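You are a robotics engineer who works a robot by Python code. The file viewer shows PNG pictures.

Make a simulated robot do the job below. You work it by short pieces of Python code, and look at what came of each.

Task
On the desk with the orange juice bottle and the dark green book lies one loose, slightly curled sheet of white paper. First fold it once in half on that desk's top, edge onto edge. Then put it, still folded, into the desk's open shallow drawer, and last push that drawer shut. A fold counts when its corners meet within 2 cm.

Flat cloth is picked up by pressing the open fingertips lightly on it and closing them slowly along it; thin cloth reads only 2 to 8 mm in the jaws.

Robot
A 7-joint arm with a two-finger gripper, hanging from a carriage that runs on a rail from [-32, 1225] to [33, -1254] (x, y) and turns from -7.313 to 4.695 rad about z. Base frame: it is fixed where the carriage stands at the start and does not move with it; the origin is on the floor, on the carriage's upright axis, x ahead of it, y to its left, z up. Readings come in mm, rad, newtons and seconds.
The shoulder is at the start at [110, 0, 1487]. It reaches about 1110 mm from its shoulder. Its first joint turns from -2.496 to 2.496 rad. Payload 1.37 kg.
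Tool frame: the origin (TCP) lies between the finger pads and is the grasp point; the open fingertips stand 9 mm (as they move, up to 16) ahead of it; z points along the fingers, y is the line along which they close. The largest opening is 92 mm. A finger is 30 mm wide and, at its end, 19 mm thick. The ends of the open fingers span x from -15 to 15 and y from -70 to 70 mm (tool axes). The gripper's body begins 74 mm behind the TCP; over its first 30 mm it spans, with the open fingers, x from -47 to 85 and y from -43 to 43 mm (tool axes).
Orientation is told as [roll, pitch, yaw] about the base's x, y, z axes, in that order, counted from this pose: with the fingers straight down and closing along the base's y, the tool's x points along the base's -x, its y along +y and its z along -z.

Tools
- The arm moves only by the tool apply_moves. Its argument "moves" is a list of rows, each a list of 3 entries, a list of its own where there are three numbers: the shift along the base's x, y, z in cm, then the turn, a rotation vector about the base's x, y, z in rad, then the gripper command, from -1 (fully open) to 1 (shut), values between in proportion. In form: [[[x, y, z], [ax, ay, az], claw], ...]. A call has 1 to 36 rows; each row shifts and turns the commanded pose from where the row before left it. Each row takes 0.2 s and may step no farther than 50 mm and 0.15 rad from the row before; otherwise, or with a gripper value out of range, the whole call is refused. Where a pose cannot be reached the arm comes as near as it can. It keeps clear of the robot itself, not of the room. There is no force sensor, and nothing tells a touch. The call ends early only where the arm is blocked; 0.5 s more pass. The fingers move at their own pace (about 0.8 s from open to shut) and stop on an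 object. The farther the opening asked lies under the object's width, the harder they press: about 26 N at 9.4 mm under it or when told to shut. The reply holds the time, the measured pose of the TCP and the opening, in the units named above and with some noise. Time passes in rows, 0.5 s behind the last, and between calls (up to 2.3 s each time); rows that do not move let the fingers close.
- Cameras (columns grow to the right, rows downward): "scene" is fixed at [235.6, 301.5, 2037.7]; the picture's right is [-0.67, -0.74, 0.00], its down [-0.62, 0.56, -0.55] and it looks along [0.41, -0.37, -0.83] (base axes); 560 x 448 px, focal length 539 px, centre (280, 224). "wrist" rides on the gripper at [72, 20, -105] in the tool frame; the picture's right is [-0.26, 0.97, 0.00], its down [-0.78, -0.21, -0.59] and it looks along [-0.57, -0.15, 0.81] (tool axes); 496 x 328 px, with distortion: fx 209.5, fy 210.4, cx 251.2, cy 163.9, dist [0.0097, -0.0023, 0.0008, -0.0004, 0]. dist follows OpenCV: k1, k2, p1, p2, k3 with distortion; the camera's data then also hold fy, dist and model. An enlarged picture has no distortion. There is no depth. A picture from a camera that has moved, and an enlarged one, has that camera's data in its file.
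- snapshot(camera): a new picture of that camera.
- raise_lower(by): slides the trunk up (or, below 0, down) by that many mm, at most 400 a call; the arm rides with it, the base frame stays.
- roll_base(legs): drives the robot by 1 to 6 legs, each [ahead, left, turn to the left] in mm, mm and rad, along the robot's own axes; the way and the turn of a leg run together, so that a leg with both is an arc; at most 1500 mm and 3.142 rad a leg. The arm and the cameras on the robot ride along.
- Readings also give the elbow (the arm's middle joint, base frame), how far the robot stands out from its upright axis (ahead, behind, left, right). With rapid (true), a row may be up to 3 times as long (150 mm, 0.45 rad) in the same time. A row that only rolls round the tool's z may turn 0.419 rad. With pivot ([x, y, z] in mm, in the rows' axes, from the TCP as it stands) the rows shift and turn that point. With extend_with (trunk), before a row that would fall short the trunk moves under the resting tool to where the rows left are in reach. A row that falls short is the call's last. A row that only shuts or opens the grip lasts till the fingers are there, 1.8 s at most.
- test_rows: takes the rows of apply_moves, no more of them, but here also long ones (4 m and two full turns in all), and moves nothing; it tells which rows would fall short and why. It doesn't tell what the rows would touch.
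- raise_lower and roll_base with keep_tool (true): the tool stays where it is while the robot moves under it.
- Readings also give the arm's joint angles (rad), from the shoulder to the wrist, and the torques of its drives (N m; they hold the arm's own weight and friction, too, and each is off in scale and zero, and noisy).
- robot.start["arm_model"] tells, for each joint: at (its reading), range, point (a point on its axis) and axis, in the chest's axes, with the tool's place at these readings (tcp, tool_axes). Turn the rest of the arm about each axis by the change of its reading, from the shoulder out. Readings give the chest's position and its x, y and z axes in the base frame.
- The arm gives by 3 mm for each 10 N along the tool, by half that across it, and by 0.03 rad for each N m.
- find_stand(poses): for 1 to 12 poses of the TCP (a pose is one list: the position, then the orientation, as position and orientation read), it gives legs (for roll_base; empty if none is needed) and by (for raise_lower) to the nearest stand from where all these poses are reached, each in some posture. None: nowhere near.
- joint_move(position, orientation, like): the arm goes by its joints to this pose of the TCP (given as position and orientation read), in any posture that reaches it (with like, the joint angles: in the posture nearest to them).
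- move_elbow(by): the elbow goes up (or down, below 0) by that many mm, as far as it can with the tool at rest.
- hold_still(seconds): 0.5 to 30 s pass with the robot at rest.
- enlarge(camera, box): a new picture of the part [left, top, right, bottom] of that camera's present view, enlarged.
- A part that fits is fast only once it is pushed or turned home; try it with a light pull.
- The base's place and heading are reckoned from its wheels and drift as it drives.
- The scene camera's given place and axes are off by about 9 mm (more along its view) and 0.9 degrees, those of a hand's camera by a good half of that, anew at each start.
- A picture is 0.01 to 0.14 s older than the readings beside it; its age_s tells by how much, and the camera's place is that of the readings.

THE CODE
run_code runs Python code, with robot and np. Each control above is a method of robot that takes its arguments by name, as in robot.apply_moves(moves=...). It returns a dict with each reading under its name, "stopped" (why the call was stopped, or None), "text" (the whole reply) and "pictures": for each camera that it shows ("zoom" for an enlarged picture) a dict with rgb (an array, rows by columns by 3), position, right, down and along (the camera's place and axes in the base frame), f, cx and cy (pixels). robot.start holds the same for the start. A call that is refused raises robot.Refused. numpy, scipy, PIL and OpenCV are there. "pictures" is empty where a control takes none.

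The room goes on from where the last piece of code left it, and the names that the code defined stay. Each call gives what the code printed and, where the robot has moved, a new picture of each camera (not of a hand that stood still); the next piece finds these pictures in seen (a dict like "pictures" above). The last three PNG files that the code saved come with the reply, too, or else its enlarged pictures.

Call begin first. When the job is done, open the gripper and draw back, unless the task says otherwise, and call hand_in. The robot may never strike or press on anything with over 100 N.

Request:
begin()

```text
The code runs in /workdir/runs/start0.
time: 0.0
position: [608.8, -268.8, 958.0]
orientation: [0.001, 0.001, 0.001]
width: 91.6
joint angles: [-0.11, 0.204, 0.611, 0.319, 1.058, -0.686, -0.204]
joint torques: [0.84, 11.28, 7.54, 2.92, 0.06, 0.06, 0.0]
elbow: [386.9, -226.0, 1175.6]
trunk travel left (down, up): [-319.0, 262.0]
robot x, y, heading: [-0.7, 0.2, -0.003]
stands out: [670.0, 140.0, 100.0, 339.0]
chest position: [0.8, 0.3, 1401.2]
chest axes: [[1.0, 0.0, 0.0], [0.0, 1.0, 0.0], [0.0, 0.0, 1.0]]
at 0 s; pictures: scene, wrist
```

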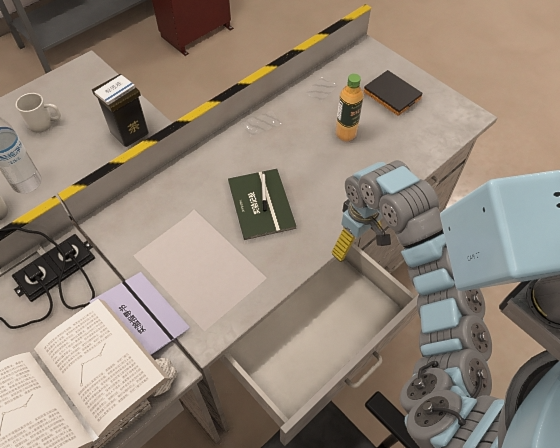

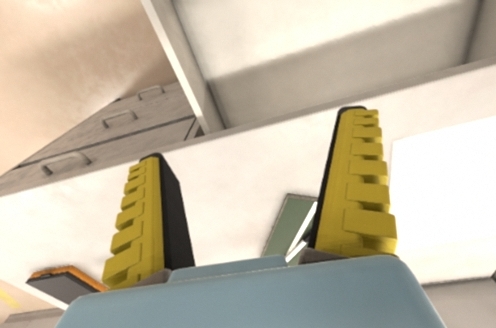

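```python
import json
from PIL import Image
s=robot.start
print({k:v for k,v in s.items() if k not in('pictures','text')})
for k,p in s['pictures'].items():
    print(k,{a:b for a,b in p.items() if a!='rgb'})
z=robot.enlarge(camera='scene',box=[110,180,310,350])
print({a:b for a,b in z['pictures']['zoom'].items() if a!='rgb'})
z2=robot.enlarge(camera='scene',box=[200,230,440,448])
```

```text
{'stopped': None, 'time': 0.0, 'position': [608.8, -268.8, 958.0], 'orientation': [0.001, 0.001, 0.001], 'width': 91.6, 'joint angles': [-0.11, 0.204, 0.611, 0.319, 1.058, -0.686, -0.204], 'joint torques': [0.84, 11.28, 7.54, 2.92, 0.06, 0.06, 0.0], 'elbow': [386.9, -226.0, 1175.6], 'trunk travel left (down, up)': [-319.0, 262.0], 'robot x, y, heading': [-0.7, 0.2, -0.003], 'stands out': [670.0, 140.0, 100.0, 339.0], 'chest position': [0.8, 0.3, 1401.2], 'chest axes': [[1.0, 0.0, 0.0], [0.0, 1.0, 0.0], [0.0, 0.0, 1.0]], 'arm_model': {'at': [-0.10996, 0.20438, 0.61139, 0.31922, 1.05697, -0.68661, -0.20403], 'range': [[-2.46091, 2.46091], [-0.41888, 0.64577], [-0.62832, 0.62832], [-0.29671, 0.64577], [-2.86234, 2.86234], [-0.68068, 0.68068], [-3.00197, 3.00197]], 'point': [[110.0, 0.0, 85.0], [150.7, 4.5, -129.3], [225.9, -26.6, -230.7], [389.3, -223.1, -226.3], [448.3, -235.3, -194.3], [608.7, -268.5, -231.8], [608.7, -268.5, -291.8]], 'axis': [[0.0, 0.0, -1.0], [0.3294, -2.9819, 0.0], [-1.6259, -0.1796, -1.1508], [-2.0006, -1.5938, 3.0753], [0.8645, -0.1787, 0.4698], [-0.6075, -2.9379, 0.0001], [-0.0001, 0.0, -1.0]], 'slides': [False, False, False, False, False, False, False], 'tcp': [608.7, -268.5, -444.7], 'tool_axes': [[-1.0, 0.0, 0.0001], [0.0, 1.0, 0.0], [-0.0001, 0.0, -1.0]]}}
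scene {'position': array([ 235.6,  301.5, 2037.7]), 'right': array([-0.667, -0.745,  0.   ]), 'down': array([-0.6209,  0.5559, -0.5526]), 'along': array([ 0.4117, -0.3686, -0.8334]), 'f': 538.6, 'cx': 280.0, 'cy': 224.0, 'age_s': 0.042}
wrist {'position': array([ 536.9, -248.3, 1062.4]), 'right': array([0.2632, 0.9648, 0.0019]), 'down': array([ 0.7784, -0.2135,  0.5904]), 'along': array([ 0.57  , -0.154 , -0.8071]), 'f': 209.5, 'cx': 251.2, 'cy': 163.9, 'fy': 210.4, 'dist': array([ 0.0097, -0.0023,  0.0008, -0.0004,  0.    ]), 'model': 'radial', 'age_s': 0.03}
{'position': array([ 235.6,  301.5, 2037.7]), 'right': array([-0.667, -0.745,  0.   ]), 'down': array([-0.6209,  0.5559, -0.5526]), 'along': array([ 0.4117, -0.3686, -0.8334]), 'f': 1419.4, 'cx': 464.5, 'cy': 116.0, 'age_s': 0.042}
at 0 s; pictures: 002_zoom.png, 003_zoom.png
```

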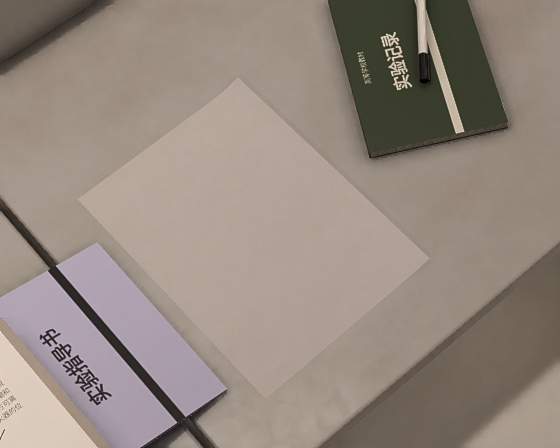

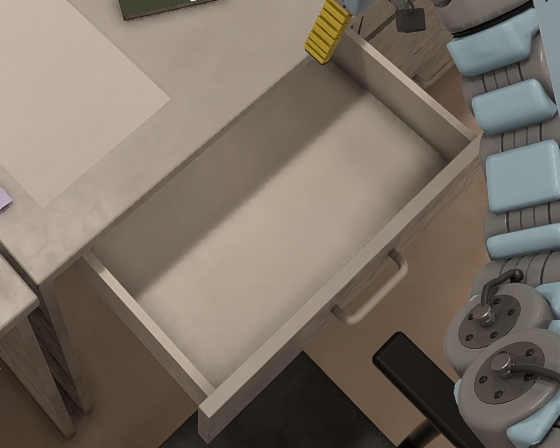

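```python
import cv2, numpy as np
from scipy.spatial.transform import Rotation as Rot
np.set_printoptions(precision=1,suppress=True)
def ray(p,u,v):
    if p.get('dist') is not None:
        K=np.array([[p['f'],0,p['cx']],[0,p.get('fy',p['f']),p['cy']],[0,0,1]])
        x,y=cv2.undistortPoints(np.array([[[u,v]]],float),K,np.array(p['dist']))[0,0]
    else:
        x,y=(u-p['cx'])/p['f'],(v-p['cy'])/p.get('fy',p['f'])
    d=np.array(p['along'])+x*np.array(p['right'])+y*np.array(p['down'])
    return np.array(p['position'],float),d/np.linalg.norm(d)
def onz(p,u,v,z):
    o,d=ray(p,u,v); return o+d*(z-o[2])/d[2]
def tri(*obs):
    A=np.zeros((3,3));b=np.zeros(3);rs=[]
    for p,u,v in obs:
        o,d=ray(p,u,v);M=np.eye(3)-np.outer(d,d);A+=M;b+=M@o;rs.append((o,M))
    X=np.linalg.solve(A,b)
    return X,[round(float(np.linalg.norm(M@(X-o))),1) for o,M in rs]
def proj(p,X):
    d=np.array(X,float)-p['position'];z=d@p['along'];x=d@p['right']/z;y=d@p['down']/z
    if p.get('dist') is not None:
        k1,k2,p1,p2,k3=p['dist'];r2=x*x+y*y;f=1+k1*r2+k2*r2*r2
        x,y=x*f+2*p1*x*y+p2*(r2+2*x*x),y*f+p1*(r2+2*y*y)+2*p2*x*y
    return np.array([p['cx']+p['f']*x,p['cy']+p.get('fy',p['f'])*y])
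S0=s['pictures']['scene'];W0=s['pictures']['wrist'];Z1=z['pictures']['zoom'];Z2=z2['pictures']['zoom']
print(tri((Z1,429,258),(W0,392,142)))
print(tri((Z1,508,124),(W0,288,193)))
for zz in (750,800,820):
    print(zz,[onz(Z1,*c,zz) for c in [(238,78),(78,200),(267,399),(429,258)]])
Image.fromarray(W0['rgb']).resize((1488,984),Image.LANCZOS).save('w.png')
Image.fromarray(S0['rgb']).resize((1400,1120),Image.LANCZOS).save('s.png')
```

```text
(array([ 734.2, -101.2,  814. ]), [5.7, 5.7])
(array([ 796.4, -259.1,  812.3]), [9.1, 9.1])
750 [array([1076.8, -114.7,  750. ]), array([1063.1,  104. ,  750. ]), array([755.2,  91.2, 750. ]), array([ 766.3, -125. ,  750. ])]
800 [array([1044.1,  -98.6,  800. ]), array([1031. ,  111.7,  800. ]), array([735. ,  99.4, 800. ]), array([ 745.7, -108.5,  800. ])]
820 [array([1031.1,  -92.1,  820. ]), array([1018.1,  114.7,  820. ]), array([726.9, 102.6, 820. ]), array([ 737.5, -101.8,  820. ])]
at 0 s; pictures: w.png, s.png
```

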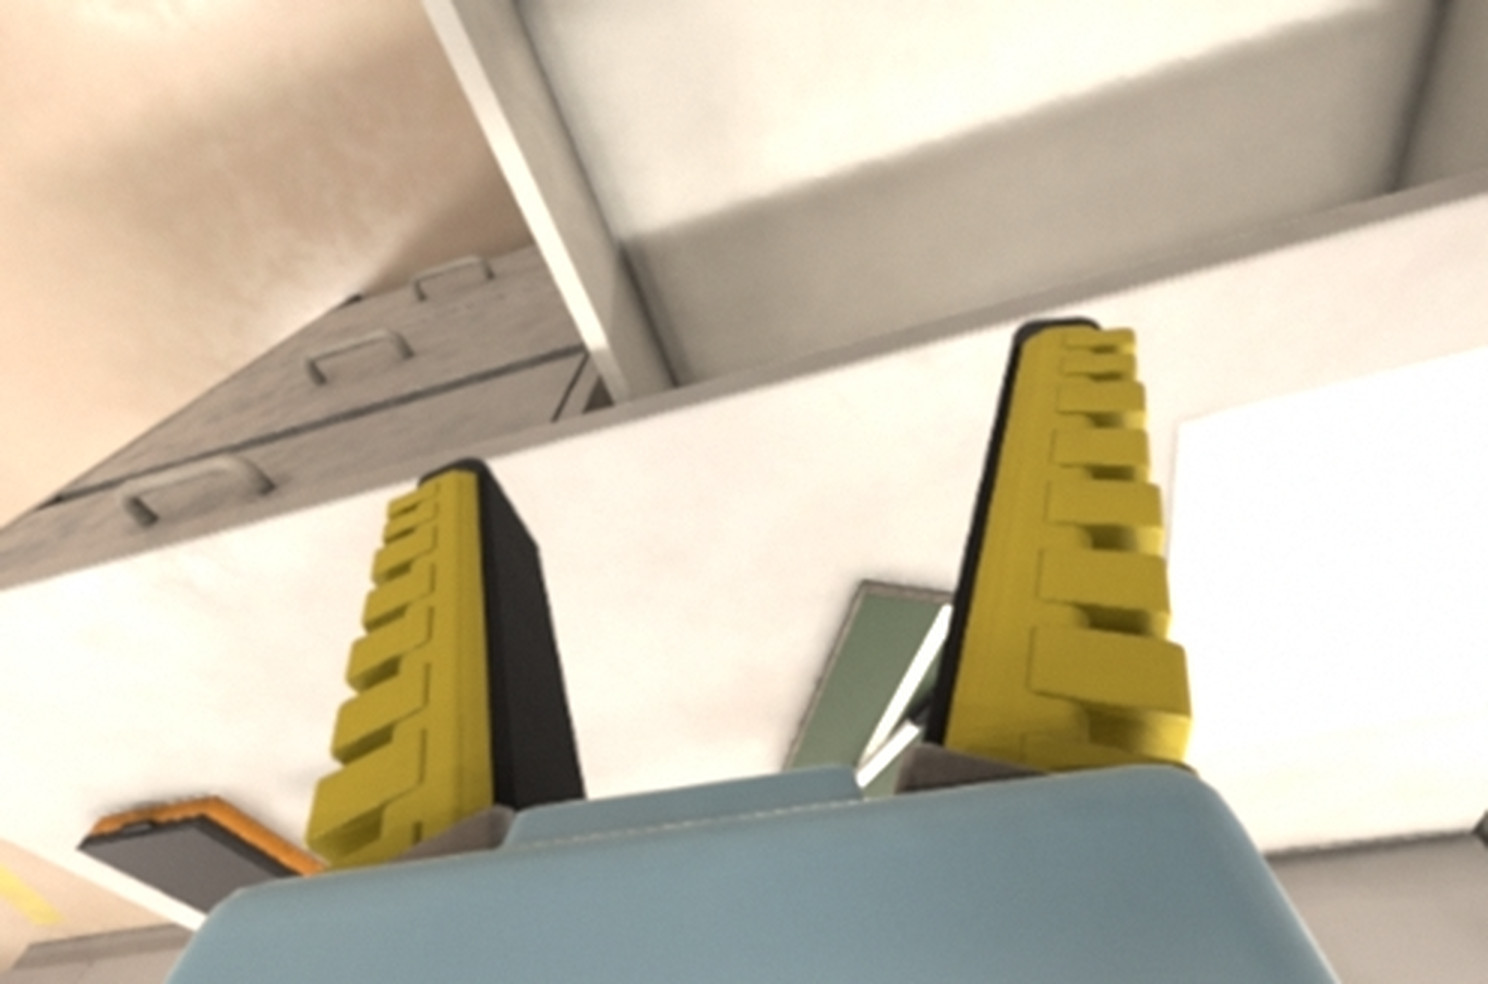

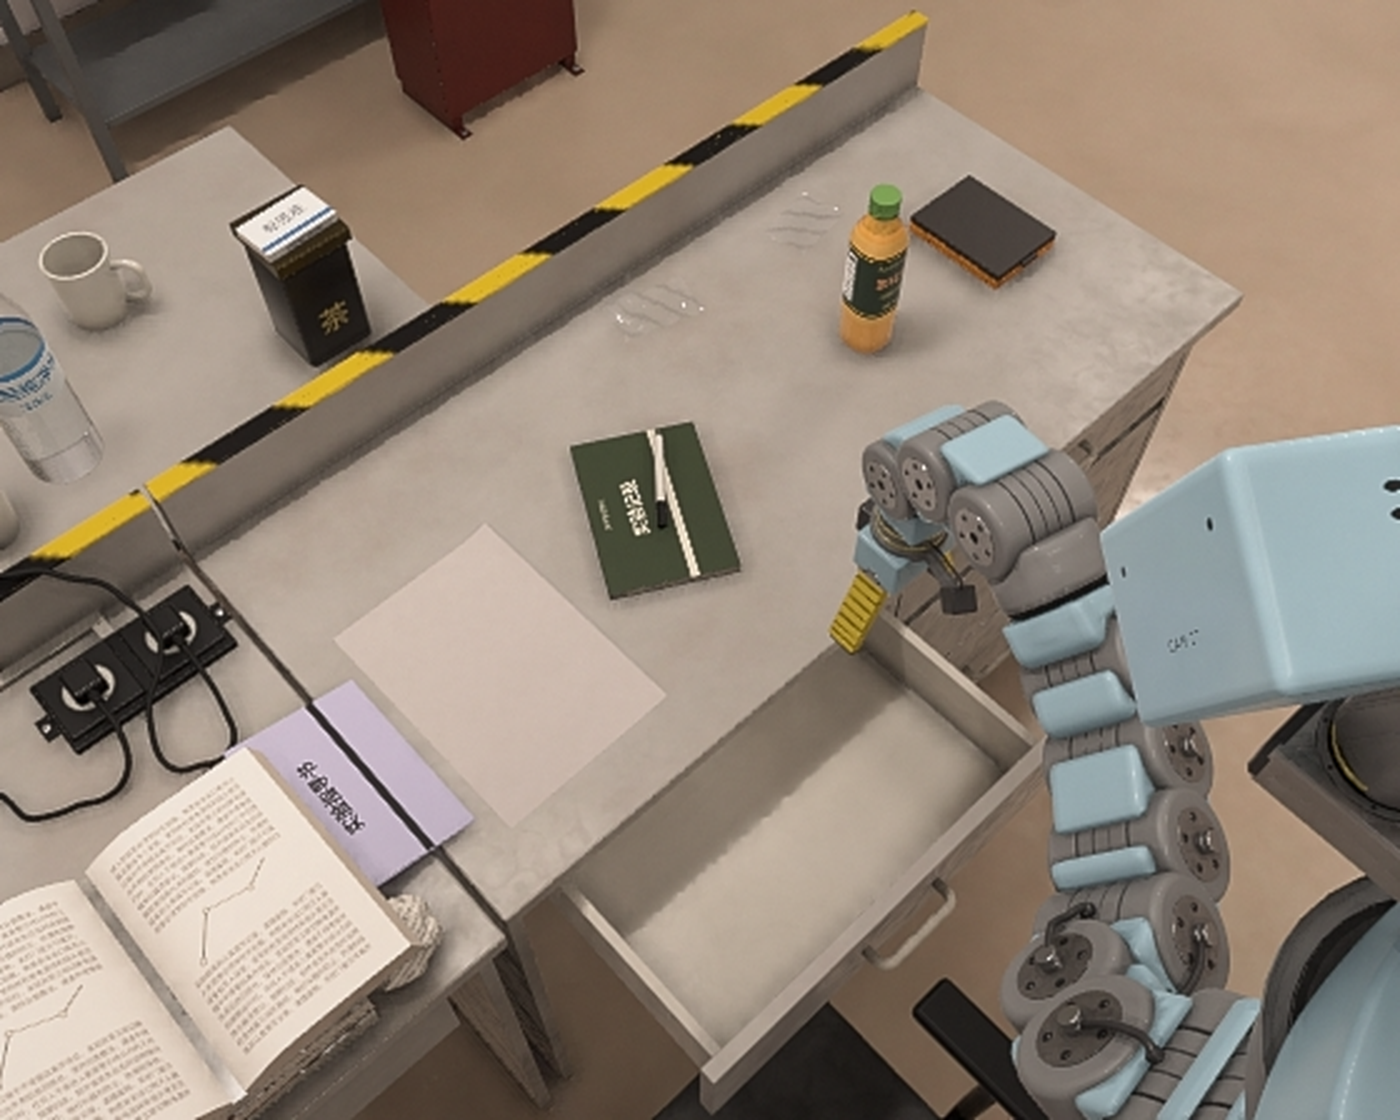

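```python
import time
ims=[]
for b in ([150,195,243,270],[120,220,213,295],[160,275,253,350],[205,230,298,305]):
    zz=robot.enlarge(camera='scene',box=b)['pictures']['zoom']
    ims.append(zz['rgb'])
print([i.shape for i in ims])
h=min(i.shape[0] for i in ims);w=min(i.shape[1] for i in ims)
ims=[i[:h,:w] for i in ims]
m=np.vstack([np.hstack(ims[:2]),np.hstack(ims[2:])]).astype(float)
m=np.clip((m-110)*3,0,255).astype(np.uint8)
Image.fromarray(m).save('c.png')
for pose in ([1040,0,812,0,0,0],[1040,0,812,0,-0.5,0],[1040,0,812,0,0.5,0],[900,0,812,0,0,0],[740,0,812,0,0,0],[890,100,812,0,0,0]):
    try: print(pose,robot.find_stand(poses=[pose])['text'])
    except Exception as e: print(pose,e)
```

```text
[(448, 560, 3), (448, 560, 3), (448, 560, 3), (448, 560, 3)]
[1040, 0, 812, 0, 0, 0] legs: None
by: None
[1040, 0, 812, 0, -0.5, 0] legs: None
by: None
[1040, 0, 812, 0, 0.5, 0] legs: None
by: None
[900, 0, 812, 0, 0, 0] legs: None
by: None
[740, 0, 812, 0, 0, 0] legs: []
by: -200.0
[890, 100, 812, 0, 0, 0] legs: None
by: None
at 0 s; pictures: scene, wrist, c.png
```

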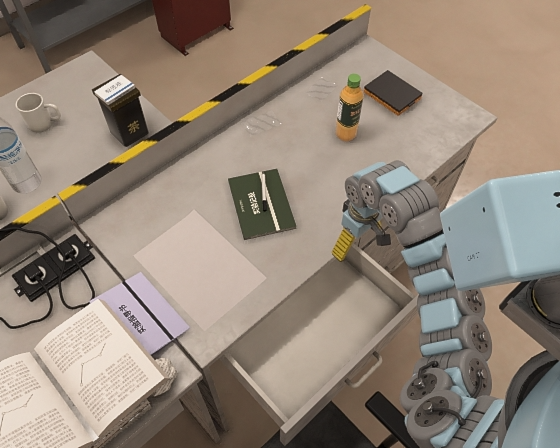

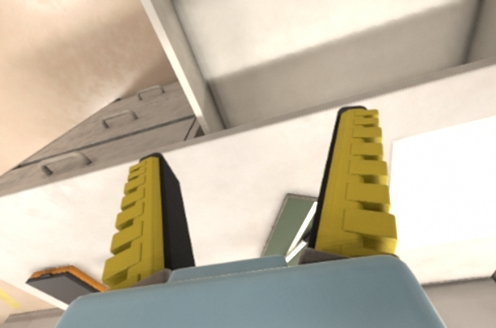

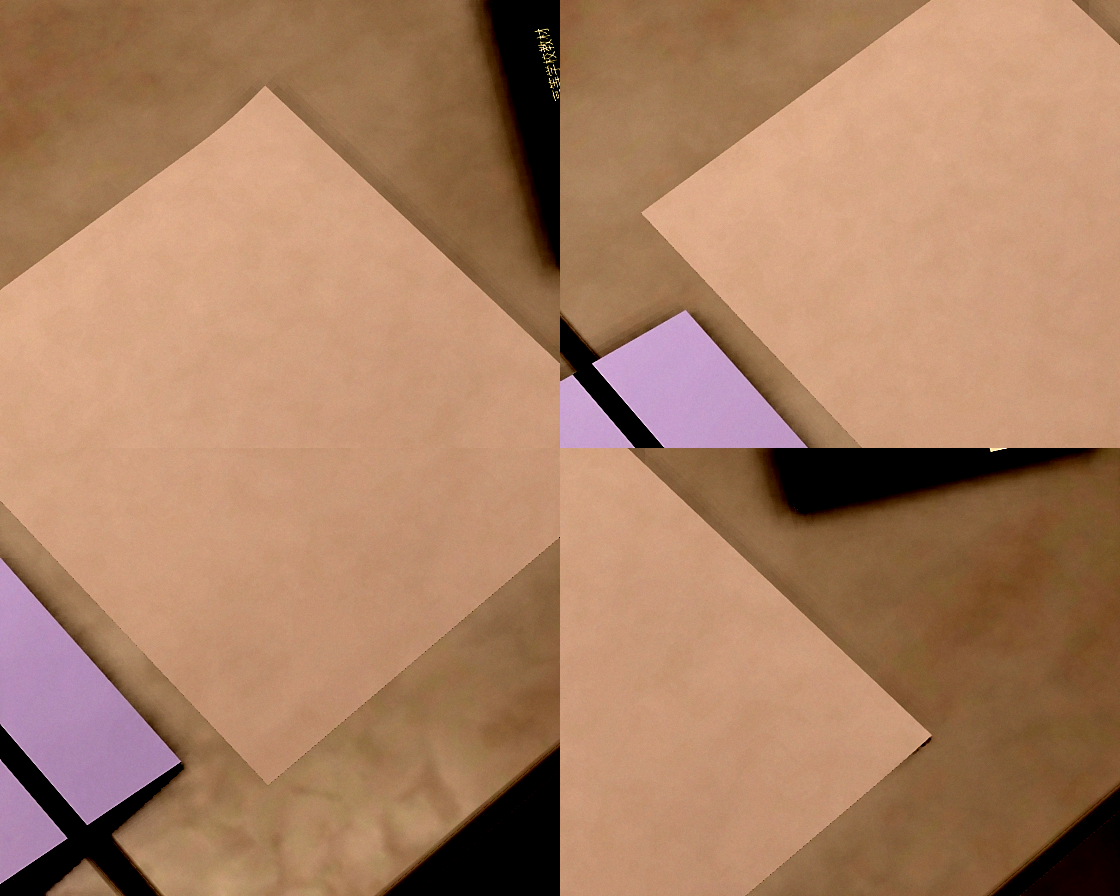

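```python
t=time.time()
def fs(*poses):
    r=robot.find_stand(poses=[list(map(float,p)) for p in poses]); return r.get('legs'),r.get('by')
for pitch in (0.6,0.3,0,-0.3,-0.6,-0.9,-1.2):
    out=[]
    for x in (650,700,750,800,850,900,950,1000,1050):
        l,b=fs([x,0,812,0,pitch,0]); out.append((x,l,b))
        if l is None: break
    print(pitch,out,round(time.time()-t))
print(robot.test_rows(moves=[[[25,26.9,-14],[0,0,0],-1]])['text'])
```

```text
0.6 [(650, [], -300.0), (700, None, None)] 1
0.3 [(650, [], -100.0), (700, [], -200.0), (750, [], -300.0), (800, None, None)] 3
0 [(650, [], 0.0), (700, [], -100.0), (750, [], -200.0), (800, [], -300.0), (850, None, None)] 6
-0.3 [(650, [], 0.0), (700, [], 0.0), (750, [], -100.0), (800, [], -200.0), (850, [], -300.0), (900, [], -300.0), (950, None, None)] 8
-0.6 [(650, [], 0.0), (700, [], 0.0), (750, [], 0.0), (800, [], -100.0), (850, [], -200.0), (900, [], -300.0), (950, [], -300.0), (1000, None, None)] 12
-0.9 [(650, [], 0.0), (700, [], 0.0), (750, [], 0.0), (800, [], -100.0), (850, [], -200.0), (900, [], -200.0), (950, [], -300.0), (1000, [], -300.0), (1050, None, None)] 16
-1.2 [(650, [], 0.0), (700, [], 0.0), (750, [], -100.0), (800, [], -100.0), (850, [], -200.0), (900, [], -200.0), (950, [], -300.0), (1000, [], -300.0), (1050, [], -300.0)] 19
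would fall short: row 1 (row 1: the arm can't take that pose from this posture; short by 99.0 mm and 0.0 rad; no clear posture reaches the last pose from here; it does with the tool turned by [0.0, -0.524, 0.0] rad about the base axes; with extend_with the robot looks for a place from which the rows are in reach)
at 0 s; pictures: scene, wrist
```

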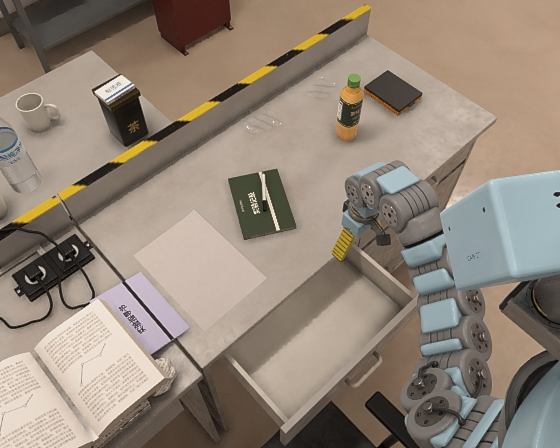

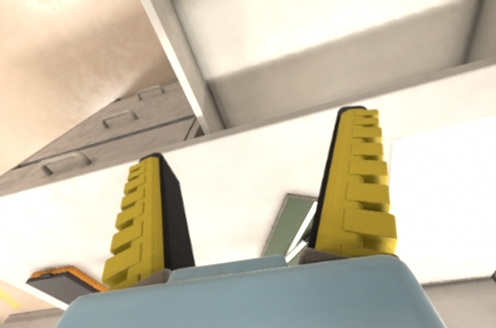

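```python
R0=np.diag([-1.,1,-1])
def Rof(o): return Rot.from_euler('xyz',o)
state={'p':np.array(s['position']),'R':Rof(s['orientation']),'g':-1.0,'last':s}
def upd(r):
    state['last']=r
    return r
def brief(r):
    print('t',r.get('time'),'pos',r.get('position'),'ori',r.get('orientation'),'w',r.get('width'),'stop',r.get('stopped'))
    print('   q',r.get('joint angles'),'tau',r.get('joint torques'),'elbow',r.get('elbow'),'trunk',r.get('trunk travel left (down, up)'))
def mkrows(p0,Ra,p1,Rb,g0,g1,step=30,astep=0.1,n=None):
    d=np.array(p1,float)-p0; rv=(Rb*Ra.inv()).as_rotvec()
    if n is None: n=int(max(1,np.ceil(np.linalg.norm(d)/step),np.ceil(np.linalg.norm(rv)/astep)))
    return [[list(map(float,d/n/10)),list(map(float,rv/n)),float(g0+(g1-g0)*(i+1)/n)] for i in range(n)]
def sync():
    r=state['last'];state['p']=np.array(r['position']);state['R']=Rof(r['orientation'])
def runrows(rows,verbose=True,**kw):
    for i in range(0,len(rows),36):
        ch=rows[i:i+36]
        r=upd(robot.apply_moves(moves=ch,**kw))
        for a in ch:
            state['p']=state['p']+np.array(a[0])*10;state['R']=Rot.from_rotvec(a[1])*state['R'];state['g']=a[2]
        if r.get('stopped') or 'short' in r['text']:
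            print('!!',r['text']);sync();break
    if verbose: brief(r)
    return r
def plan(wps,step=30,astep=0.1):
    p,R,g=state['p'],state['R'],state['g'];rows=[]
    for w in wps:
        p1=np.array(w[0],float) if w[0] is not None else p
        R1=(w[1] if isinstance(w[1],Rot) else Rof(w[1])) if w[1] is not None else R
        g1=w[2] if len(w)>2 and w[2] is not None else g
        rows+=mkrows(p,R,p1,R1,g,g1,step,astep,w[3] if len(w)>3 else None);p,R,g=p1,R1,g1
    return rows
def go(p=None,o=None,g=None,step=30,astep=0.1,n=None,verbose=True,**kw):
    return runrows(plan([(p,o,g,n)],step,astep),verbose,**kw)
def test(wps):
    rows=plan(wps,1e6,10)
    return robot.test_rows(moves=rows)['text']
print(test([([740,-40,980],[0,-0.6,0])]))
r=go([740,-40,980],[0,-0.6,0])
print(r['text'])
```

```text
every row is in reach
t 2.3 pos [738.9, -41.5, 980.1] ori [0.001, -0.598, -0.001] w 91.6 stop None
   q [-0.201, 0.134, 0.489, 0.464, 0.845, -0.525, 0.401] tau [0.68, 12.33, 4.32, 3.63, -0.48, 0.54, 0.07] elbow [397.8, -130.1, 1115.9] trunk [-319.0, 262.0]
time: 2.3
position: [738.9, -41.5, 980.1]
orientation: [0.001, -0.598, -0.001]
width: 91.6
joint angles: [-0.201, 0.134, 0.489, 0.464, 0.845, -0.525, 0.401]
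joint torques: [0.68, 12.33, 4.32, 3.63, -0.48, 0.54, 0.07]
elbow: [397.8, -130.1, 1115.9]
joints allow a turn about the tool's z of: [3.491, -3.316]
trunk travel left (down, up): [-319.0, 262.0]
robot x, y, heading: [-0.7, 0.2, -0.003]
stands out: [759.0, 140.0, 100.0, 211.0]
chest position: [0.8, 0.1, 1401.2]
chest axes: [[1.0, -0.0001, 0.0], [0.0001, 1.0, -0.0002], [0.0, 0.0002, 1.0]]
at 2 s; pictures: scene, wrist
```

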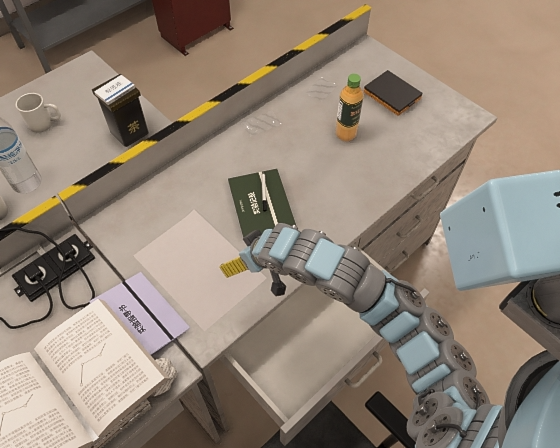

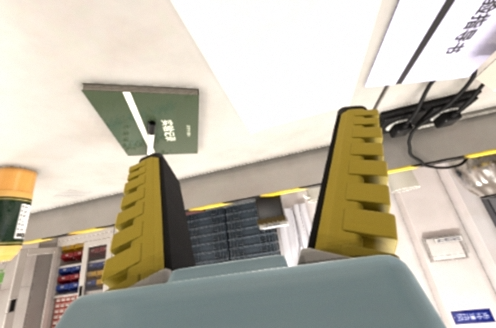

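```python
W1=seen['wrist']
def Rt(pitch,spin=0,roll=0,yaw=0):
    # tool pitched about base y, rolled about base x, spun about own axis (spin about up-pointing axis)
    return Rot.from_euler('z',yaw)*Rot.from_euler('x',roll)*Rot.from_euler('y',pitch)*Rot.from_euler('z',spin)
r=runrows(plan([([740,-40,980],Rt(-0.6,np.pi/2))],astep=0.14))
W2=robot.snapshot(camera='wrist')['pictures']['wrist']
print(r['text'])
r=runrows(plan([([760,-20,960],Rt(-0.6,np.pi-0.01))],astep=0.14))
print(r['text'])
Image.fromarray(W2['rgb']).resize((992,656),Image.LANCZOS).save('w.png')
```

```text
t 5.2 pos [740.1, -39.7, 980.2] ori [-0.601, -0.002, 1.571] w 91.6 stop None
   q [-0.218, 0.133, 0.508, 0.461, 0.869, -0.517, -1.155] tau [0.91, 13.44, 4.71, 0.56, -0.71, -0.55, 0.0] elbow [399.0, -128.4, 1120.5] trunk [-319.0, 262.0]
time: 5.2
position: [740.1, -39.7, 980.2]
orientation: [-0.601, -0.002, 1.571]
width: 91.6
joint angles: [-0.218, 0.133, 0.508, 0.461, 0.869, -0.517, -1.155]
joint torques: [0.91, 13.44, 4.71, 0.56, -0.71, -0.55, 0.0]
elbow: [399.0, -128.4, 1120.5]
joints allow a turn about the tool's z of: [5.061, -1.745]
trunk travel left (down, up): [-319.0, 262.0]
robot x, y, heading: [-0.7, 0.2, -0.003]
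stands out: [801.0, 140.0, 100.0, 212.0]
chest position: [0.9, 0.3, 1401.2]
chest axes: [[1.0, 0.0, 0.0002], [0.0, 1.0, 0.0], [-0.0002, 0.0, 1.0]]
t 8.2 pos [760.0, -18.9, 958.7] ori [-0.01, 0.599, 3.124] w 91.6 stop None
   q [-0.375, 0.131, 0.545, 0.415, 0.867, -0.487, -2.709] tau [0.29, 11.3, 6.04, 3.44, -0.55, 0.62, 0.02] elbow [412.7, -107.4, 1117.0] trunk [-319.0, 262.0]
time: 8.2
position: [760.0, -18.9, 958.7]
orientation: [-0.01, 0.599, 3.124]
width: 91.6
joint angles: [-0.375, 0.131, 0.545, 0.415, 0.867, -0.487, -2.709]
joint torques: [0.29, 11.3, 6.04, 3.44, -0.55, 0.62, 0.02]
elbow: [412.7, -107.4, 1117.0]
joints allow a turn about the tool's z of: [6.283, -0.175]
trunk travel left (down, up): [-319.0, 262.0]
robot x, y, heading: [-0.7, 0.2, -0.003]
stands out: [780.0, 140.0, 107.0, 191.0]
chest position: [-0.1, -0.2, 1395.9]
chest axes: [[1.0, 0.0, 0.0], [0.0, 1.0, 0.0], [0.0, 0.0, 1.0]]
at 8 s; pictures: scene, wrist, w.png
```

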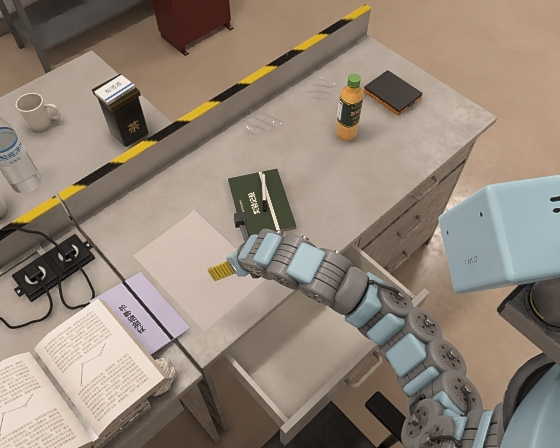

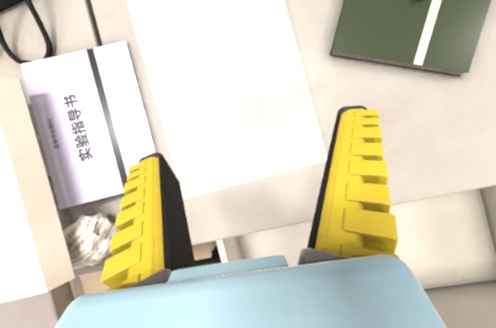

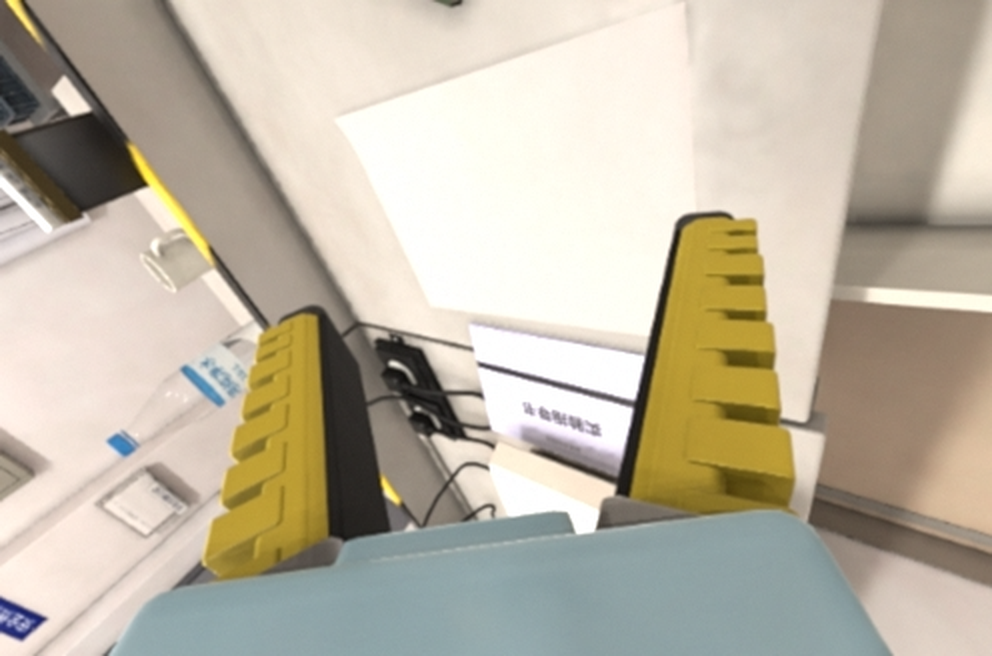

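```python
W3=seen['wrist']
print('near right',tri((W0,393.5,141),(W2,343,1.5),(W3,325,161)))
print('far right',tri((W1,247,133),(W2,168,59.5)), tri((Z1,238,78),(W2,168,59.5)))
print('far left',tri((Z1,78,200),(W2,216.5,153)))
print('purple',tri((W1,366,86),(W2,235,161),(W3,126,40)))
print('green',tri((W1,199,90),(W3,331,54)),tri((W1,82,84),(W3,467,73),(W0,287.5,193)))
print(test([([620,-20,1000],Rt(0.3,np.pi-0.01))]))
r=go([620,-20,1000],Rt(0.3,np.pi-0.01))
```

```text
near right (array([737.4, -91.8, 798.6]), [1.7, 3.5, 2.1])
far right (array([1026.6,  -83.6,  804.9]), [3.6, 3.6]) (array([1030.8,  -87.8,  812. ]), [7.4, 7.4])
far left (array([1017.3,  117.3,  809.2]), [7.5, 7.5])
purple (array([986.4, 156.7, 785. ]), [2.8, 1.6, 1.2])
green (array([ 871.3, -126.1,  793.9]), [1.3, 1.3]) (array([ 799.3, -256.9,  801.5]), [2.8, 5.6, 3.1])
would fall short: row 1 (row 1: joint 3, 6 at its end (1 is at the shoulder); short by 60.0 mm and 0.367 rad; the last pose is in reach with the trunk moved by 100.0 mm; with extend_with the robot looks for a place from which the rows are in reach)
!! time: 9.9
position: [680.4, -18.9, 981.0]
orientation: [-0.004, 0.074, 3.13]
width: 91.6
joint angles: [-0.482, 0.208, 0.614, 0.363, 1.127, -0.693, -2.793]
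joint torques: [0.51, 11.1, 6.71, 2.5, -0.16, 0.26, -0.02]
elbow: [454.3, -92.1, 1181.9]
out of reach, approached as far as the arm can: row 6 (row 6: joint 3, 6 at its end (1 is at the shoulder); short by 11.0 mm and 0.07 rad)
joints allow a turn about the tool's z of: [5.76, -0.175]
trunk travel left (down, up): [-313.0, 268.0]
robot x, y, heading: [-0.7, 0.2, -0.003]
stands out: [769.0, 140.0, 124.0, 170.0]
chest position: [1.1, 0.4, 1391.4]
chest axes: [[1.0, 0.0, 0.0], [0.0, 1.0, 0.0001], [0.0, -0.0001, 1.0]]
t 9.9 pos [680.4, -18.9, 981.0] ori [-0.004, 0.074, 3.13] w 91.6 stop None
   q [-0.482, 0.208, 0.614, 0.363, 1.127, -0.693, -2.793] tau [0.51, 11.1, 6.71, 2.5, -0.16, 0.26, -0.02] elbow [454.3, -92.1, 1181.9] trunk [-313.0, 268.0]
at 10 s; pictures: scene, wrist
```

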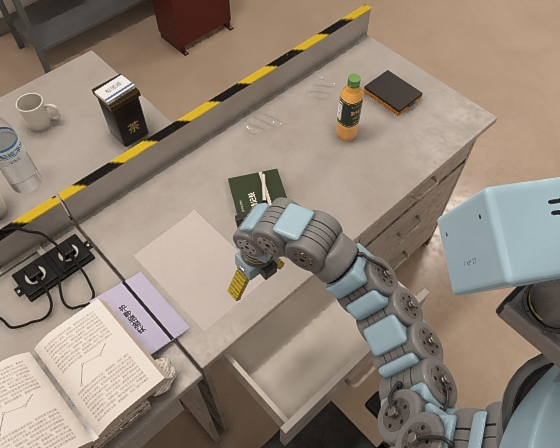

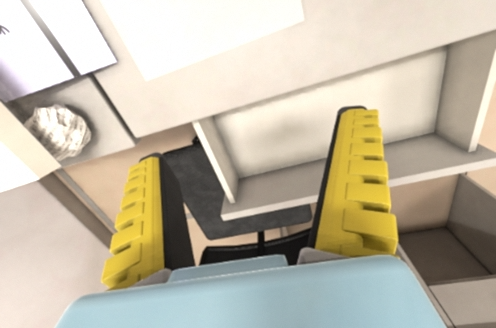

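```python
W4=seen['wrist']
def safe(wps,step=30,astep=0.1,verbose=True,**kw):
    rows=plan(wps,step,astep)
    t=robot.test_rows(moves=rows if len(rows)<=36 else plan([w[:3] for w in wps],1e6,10))['text']
    if 'every row is in reach' not in t:
        print('NOT RUN:',t);return None
    return runrows(rows,verbose,**kw)
r=upd(robot.raise_lower(by=140,keep_tool=True));brief(r);sync()
safe([([560,-20,1000],Rt(0.35,np.pi-0.01))])
```

```text
t 12.5 pos [678.4, -18.8, 980.9] ori [-0.001, 0.074, 3.129] w 91.6 stop None
   q [-0.616, 0.148, 0.559, 0.288, 0.97, -0.579, -2.899] tau [1.26, 10.12, 9.0, 3.02, 0.05, 0.15, 0.02] elbow [437.4, -68.7, 1240.0] trunk [-453.0, 128.0]
NOT RUN: would fall short: row 5 (row 5: joint 3, 6 at its end (1 is at the shoulder); short by 23.0 mm and 0.087 rad; another posture of the arm reaches the last pose; with extend_with the robot looks for a place from which the rows are in reach)
at 12 s; pictures: scene, wrist
```

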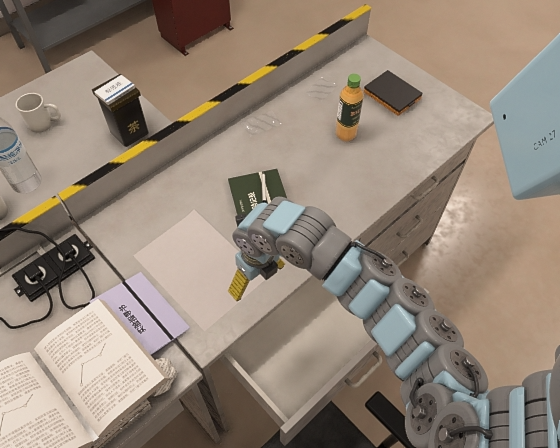

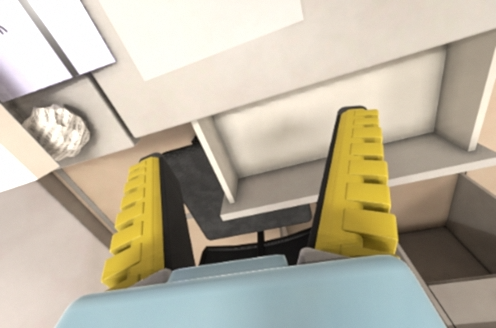

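```python
r=safe([([540,-20,920],Rt(0.4,np.pi-0.01))])
if r is None: r=safe([([560,-20,920],Rt(0.3,np.pi-0.01))])
W5=robot.snapshot(camera='wrist')['pictures']['wrist']
Image.fromarray(W5['rgb']).resize((1488,984),Image.LANCZOS).save('w.png')
```

```text
t 14.2 pos [541.3, -19.0, 924.1] ori [0.004, -0.399, 3.127] w 91.6 stop None
   q [-0.583, 0.134, 0.487, 0.272, 0.956, -0.689, -2.915] tau [1.13, 10.75, 8.14, 3.24, 0.32, -0.14, 0.06] elbow [423.3, -67.6, 1208.7] trunk [-453.0, 128.0]
at 14 s; pictures: scene, wrist, w.png
```

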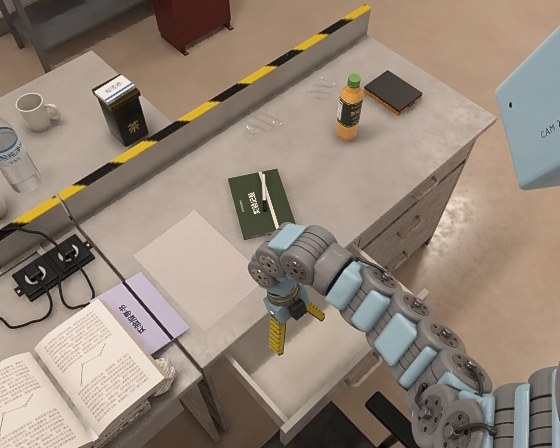

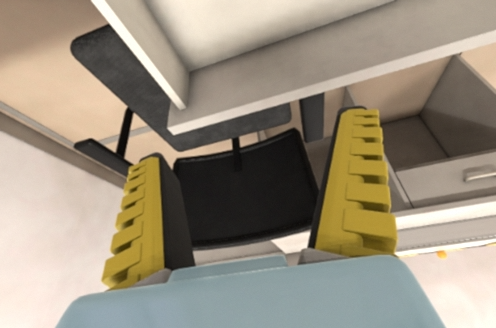

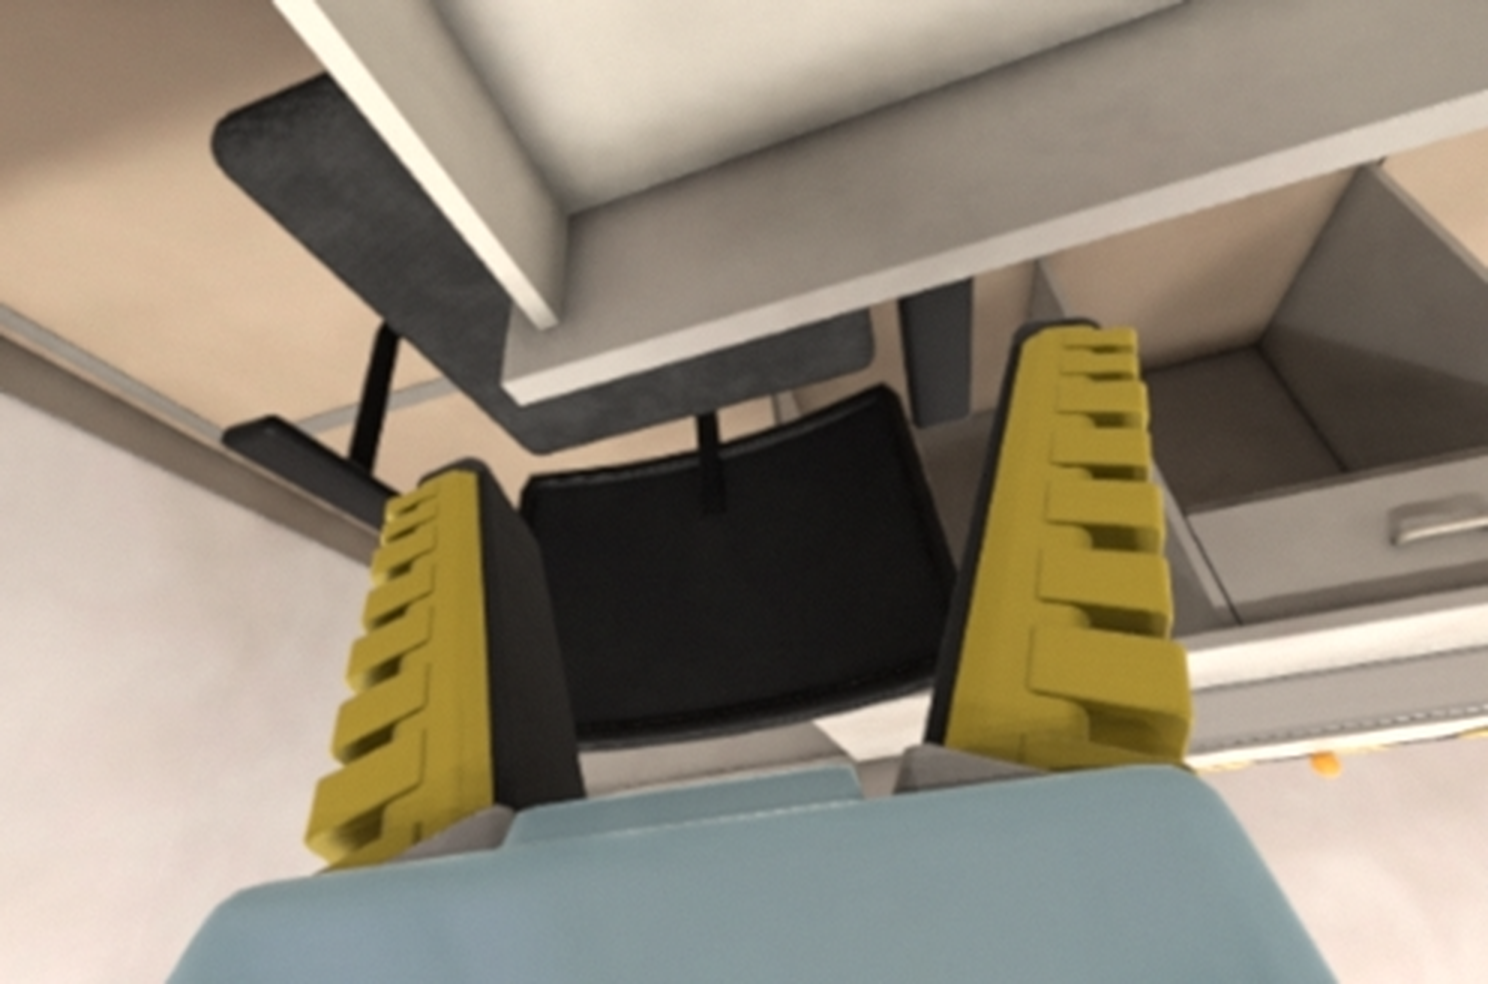

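```python
print(W5['position'])
print('backrest bottom L',tri((W5,175,160),(W4,203,249)))
print('backrest bottom R',tri((W5,295,128),(W4,310,229)))
print('seat back L',tri((W5,180,151),(W4,210,239)))
for u,v in ((195,249),(250,243),(312,227)):
    o,d=ray(W5,u,v); print([o+d*(x-o[0])/d[0] for x in (100,0,-100,-200)])
print('drawer front top L outer',tri((W5,174,134),(W4,223,220)),tri((W5,174,134),(Z2,208,418)))
print('drawer floor front L',tri((W5,189,72),(W4,238,176)))
print('drawer floor front R',tri((Z2,448,160),(W4,435,134)))
print('desk corner',tri((Z2,40,285),(W4,134,137),(W2,404,210)))
print('paper near left',tri((Z1,267,399),(W4,146,80)))
print('paper near right',tri((W0,393.5,141),(W2,343,1.5),(W3,325,161),(W4,304,21)))
print('purple near',tri((W4,117,62),(Z1,227,390)))
print('armrest',tri((Z2,400,332),(Z2,400,333),(W5,320,95)))
```

```text
[649.  -38.9 992. ]
backrest bottom L (array([-86.8, 470.4, 414.5]), [1.0, 1.0])
backrest bottom R (array([430. , -56. , 824.6]), [7.1, 7.1])
seat back L (array([ 10.8, 385.1, 448.1]), [1.5, 1.5])
[array([100. , 251.4, 871.7]), array([  0. , 304.3, 849.8]), array([-100. ,  357.2,  827.9]), array([-200. ,  410.1,  806. ])]
[array([100. ,  97.2, 879.9]), array([  0. , 121.9, 859.5]), array([-100. ,  146.7,  839.1]), array([-200. ,  171.5,  818.7])]
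[array([100. , -64.3, 866.6]), array([  0. , -68.9, 843.7]), array([-100. ,  -73.5,  820.9]), array([-200. ,  -78.1,  798. ])]
drawer front top L outer (array([417.9, 127.9, 758.3]), [0.4, 0.4]) (array([434.9, 112.2, 776.8]), [3.0, 3.0])
drawer floor front L (array([438. ,  96.9, 631.4]), [2.9, 2.9])
drawer floor front R (array([ 474. , -351.1,  688.1]), [8.0, 8.0])
desk corner (array([661. , 163. , 810.5]), [2.9, 8.3, 6.3])
paper near left (array([729.4, 104.1, 820.4]), [2.9, 2.9])
paper near right (array([737.5, -92.3, 799. ]), [1.9, 3.1, 2.6, 1.5])
purple near (array([757.5, 125.6, 824.2]), [1.2, 1.2])
armrest (array([ 363.3, -132.1,  707. ]), [5.3, 4.5, 9.7])
at 14 s; pictures: none, as the robot has not moved
```

```python
r=safe([([640,-40,950],Rt(-0.3,np.pi-0.01))])
r=upd(robot.raise_lower(by=-250,keep_tool=True));brief(r);sync()
r=safe([([660,-60,950],Rt(-0.6,np.pi/2)),([660,-60,930],Rt(-0.6,0))],astep=0.14)
```

```text
t 16.1 pos [639.5, -40.3, 949.2] ori [-0.001, 0.294, 3.131] w 91.6 stop None
   q [-0.375, 0.049, 0.539, 0.408, 0.967, -0.492, -2.702] tau [0.81, 10.11, 6.97, 2.72, -0.28, 0.2, 0.01] elbow [356.5, -132.9, 1202.9] trunk [-453.0, 128.0]
t 20.3 pos [639.8, -39.4, 951.1] ori [-0.003, 0.297, 3.132] w 91.6 stop None
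   q [-0.058, 0.208, 0.595, 0.529, 1.403, -0.684, -2.513] tau [0.41, 11.22, 2.94, 0.52, -0.57, 0.36, 0.04] elbow [401.9, -170.4, 1106.1] trunk [-203.0, 378.0]
t 25.6 pos [659.4, -61.4, 930.9] ori [-0.002, -0.605, 0.004] w 91.6 stop None
   q [0.138, 0.141, 0.52, 0.592, 1.122, -0.586, 0.583] tau [0.96, 10.36, 1.27, 1.63, -0.83, 0.64, 0.02] elbow [345.9, -186.9, 1047.4] trunk [-207.0, 374.0]
at 26 s; pictures: scene, wrist
```

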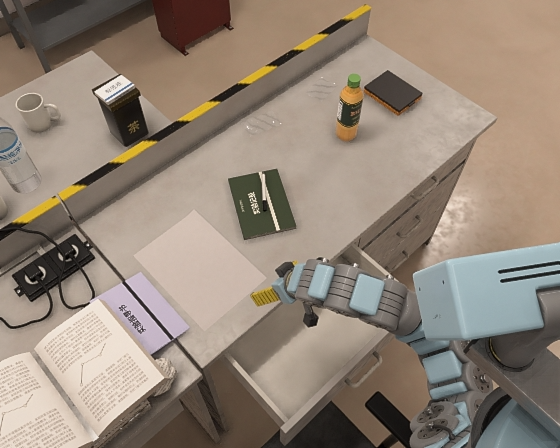

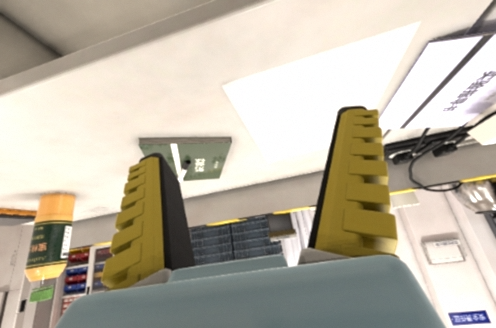

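```python
W6=seen['wrist']
r=safe([([625,-100,820],Rt(-0.6,0))])
W7=robot.snapshot(camera='wrist')['pictures']['wrist']
c=proj(W7,[737,-92,800]);print(c,W7['position'])
Z7=robot.enlarge(camera='wrist',box=[180,95,340,195])['pictures']['zoom']
Image.fromarray(Z7['rgb'][::-1,::-1]).resize((Z7['rgb'].shape[1]*2,Z7['rgb'].shape[0]*2),Image.LANCZOS).save('w.png')
```

```text
t 27.0 pos [624.7, -99.6, 819.1] ori [-0.004, -0.601, 0.006] w 91.6 stop None
   q [0.183, 0.044, 0.503, 0.569, 0.942, -0.496, 0.421] tau [1.02, 8.76, 2.29, 2.06, -0.55, 0.61, 0.09] elbow [277.8, -186.8, 973.3] trunk [-207.0, 374.0]
[276.2 176.1] [506.  -80.4 865.1]
at 27 s; pictures: scene, wrist, w.png
```

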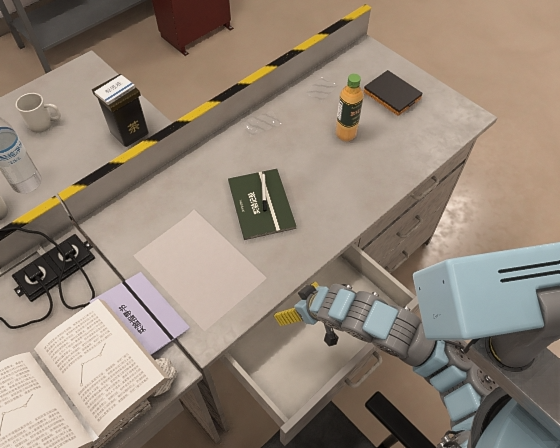

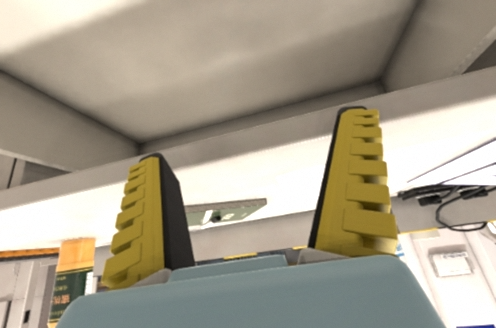

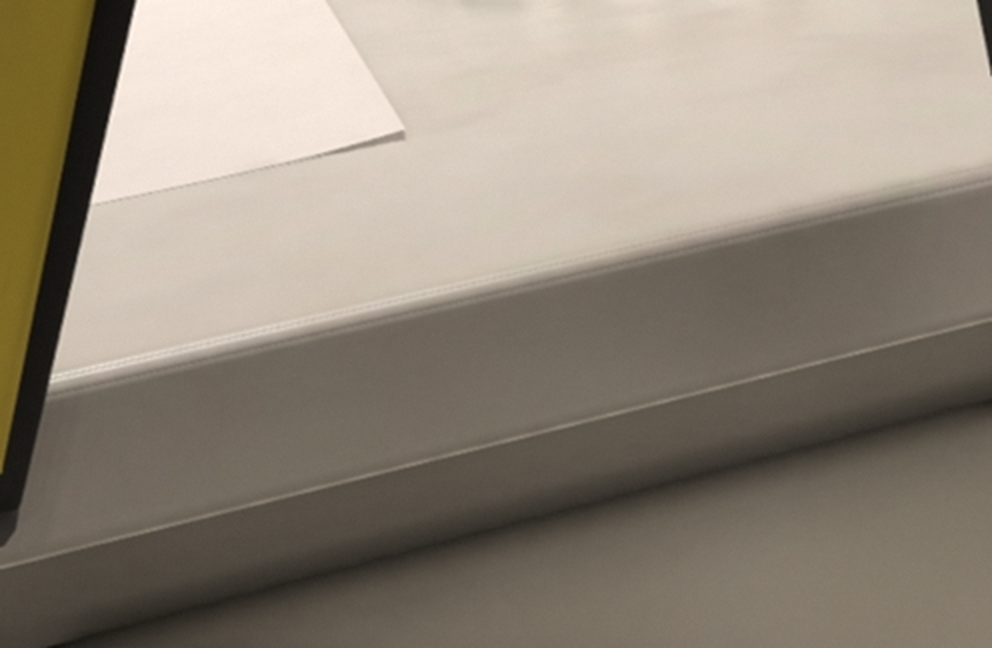

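```python
def zoomat(cam,box,flip=False,scale=2,name=None):
    z=robot.enlarge(camera=cam,box=[int(b) for b in box])['pictures']['zoom']
    im=z['rgb'][::-1,::-1] if flip else z['rgb']
    if name: Image.fromarray(im).resize((int(im.shape[1]*scale),int(im.shape[0]*scale)),Image.LANCZOS).save(name)
    return z
Z7b=zoomat('wrist',[240,160,330,220],True,2,'a.png')
r=safe([([625,0,830],Rt(-0.6,0))])
W8=robot.snapshot(camera='wrist')['pictures']['wrist']
Z8=zoomat('wrist',[165,115,335,227],True,2.5,'b.png')
```

```text
t 28.2 pos [627.5, -0.9, 829.4] ori [-0.006, -0.601, 0.006] w 91.6 stop None
   q [-0.01, 0.04, 0.443, 0.602, 0.756, -0.56, 0.618] tau [1.13, 9.47, 1.62, 2.77, -0.91, 0.67, -0.01] elbow [311.8, -129.9, 961.5] trunk [-207.0, 374.0]
at 28 s; pictures: scene, wrist, a.png, b.png
```

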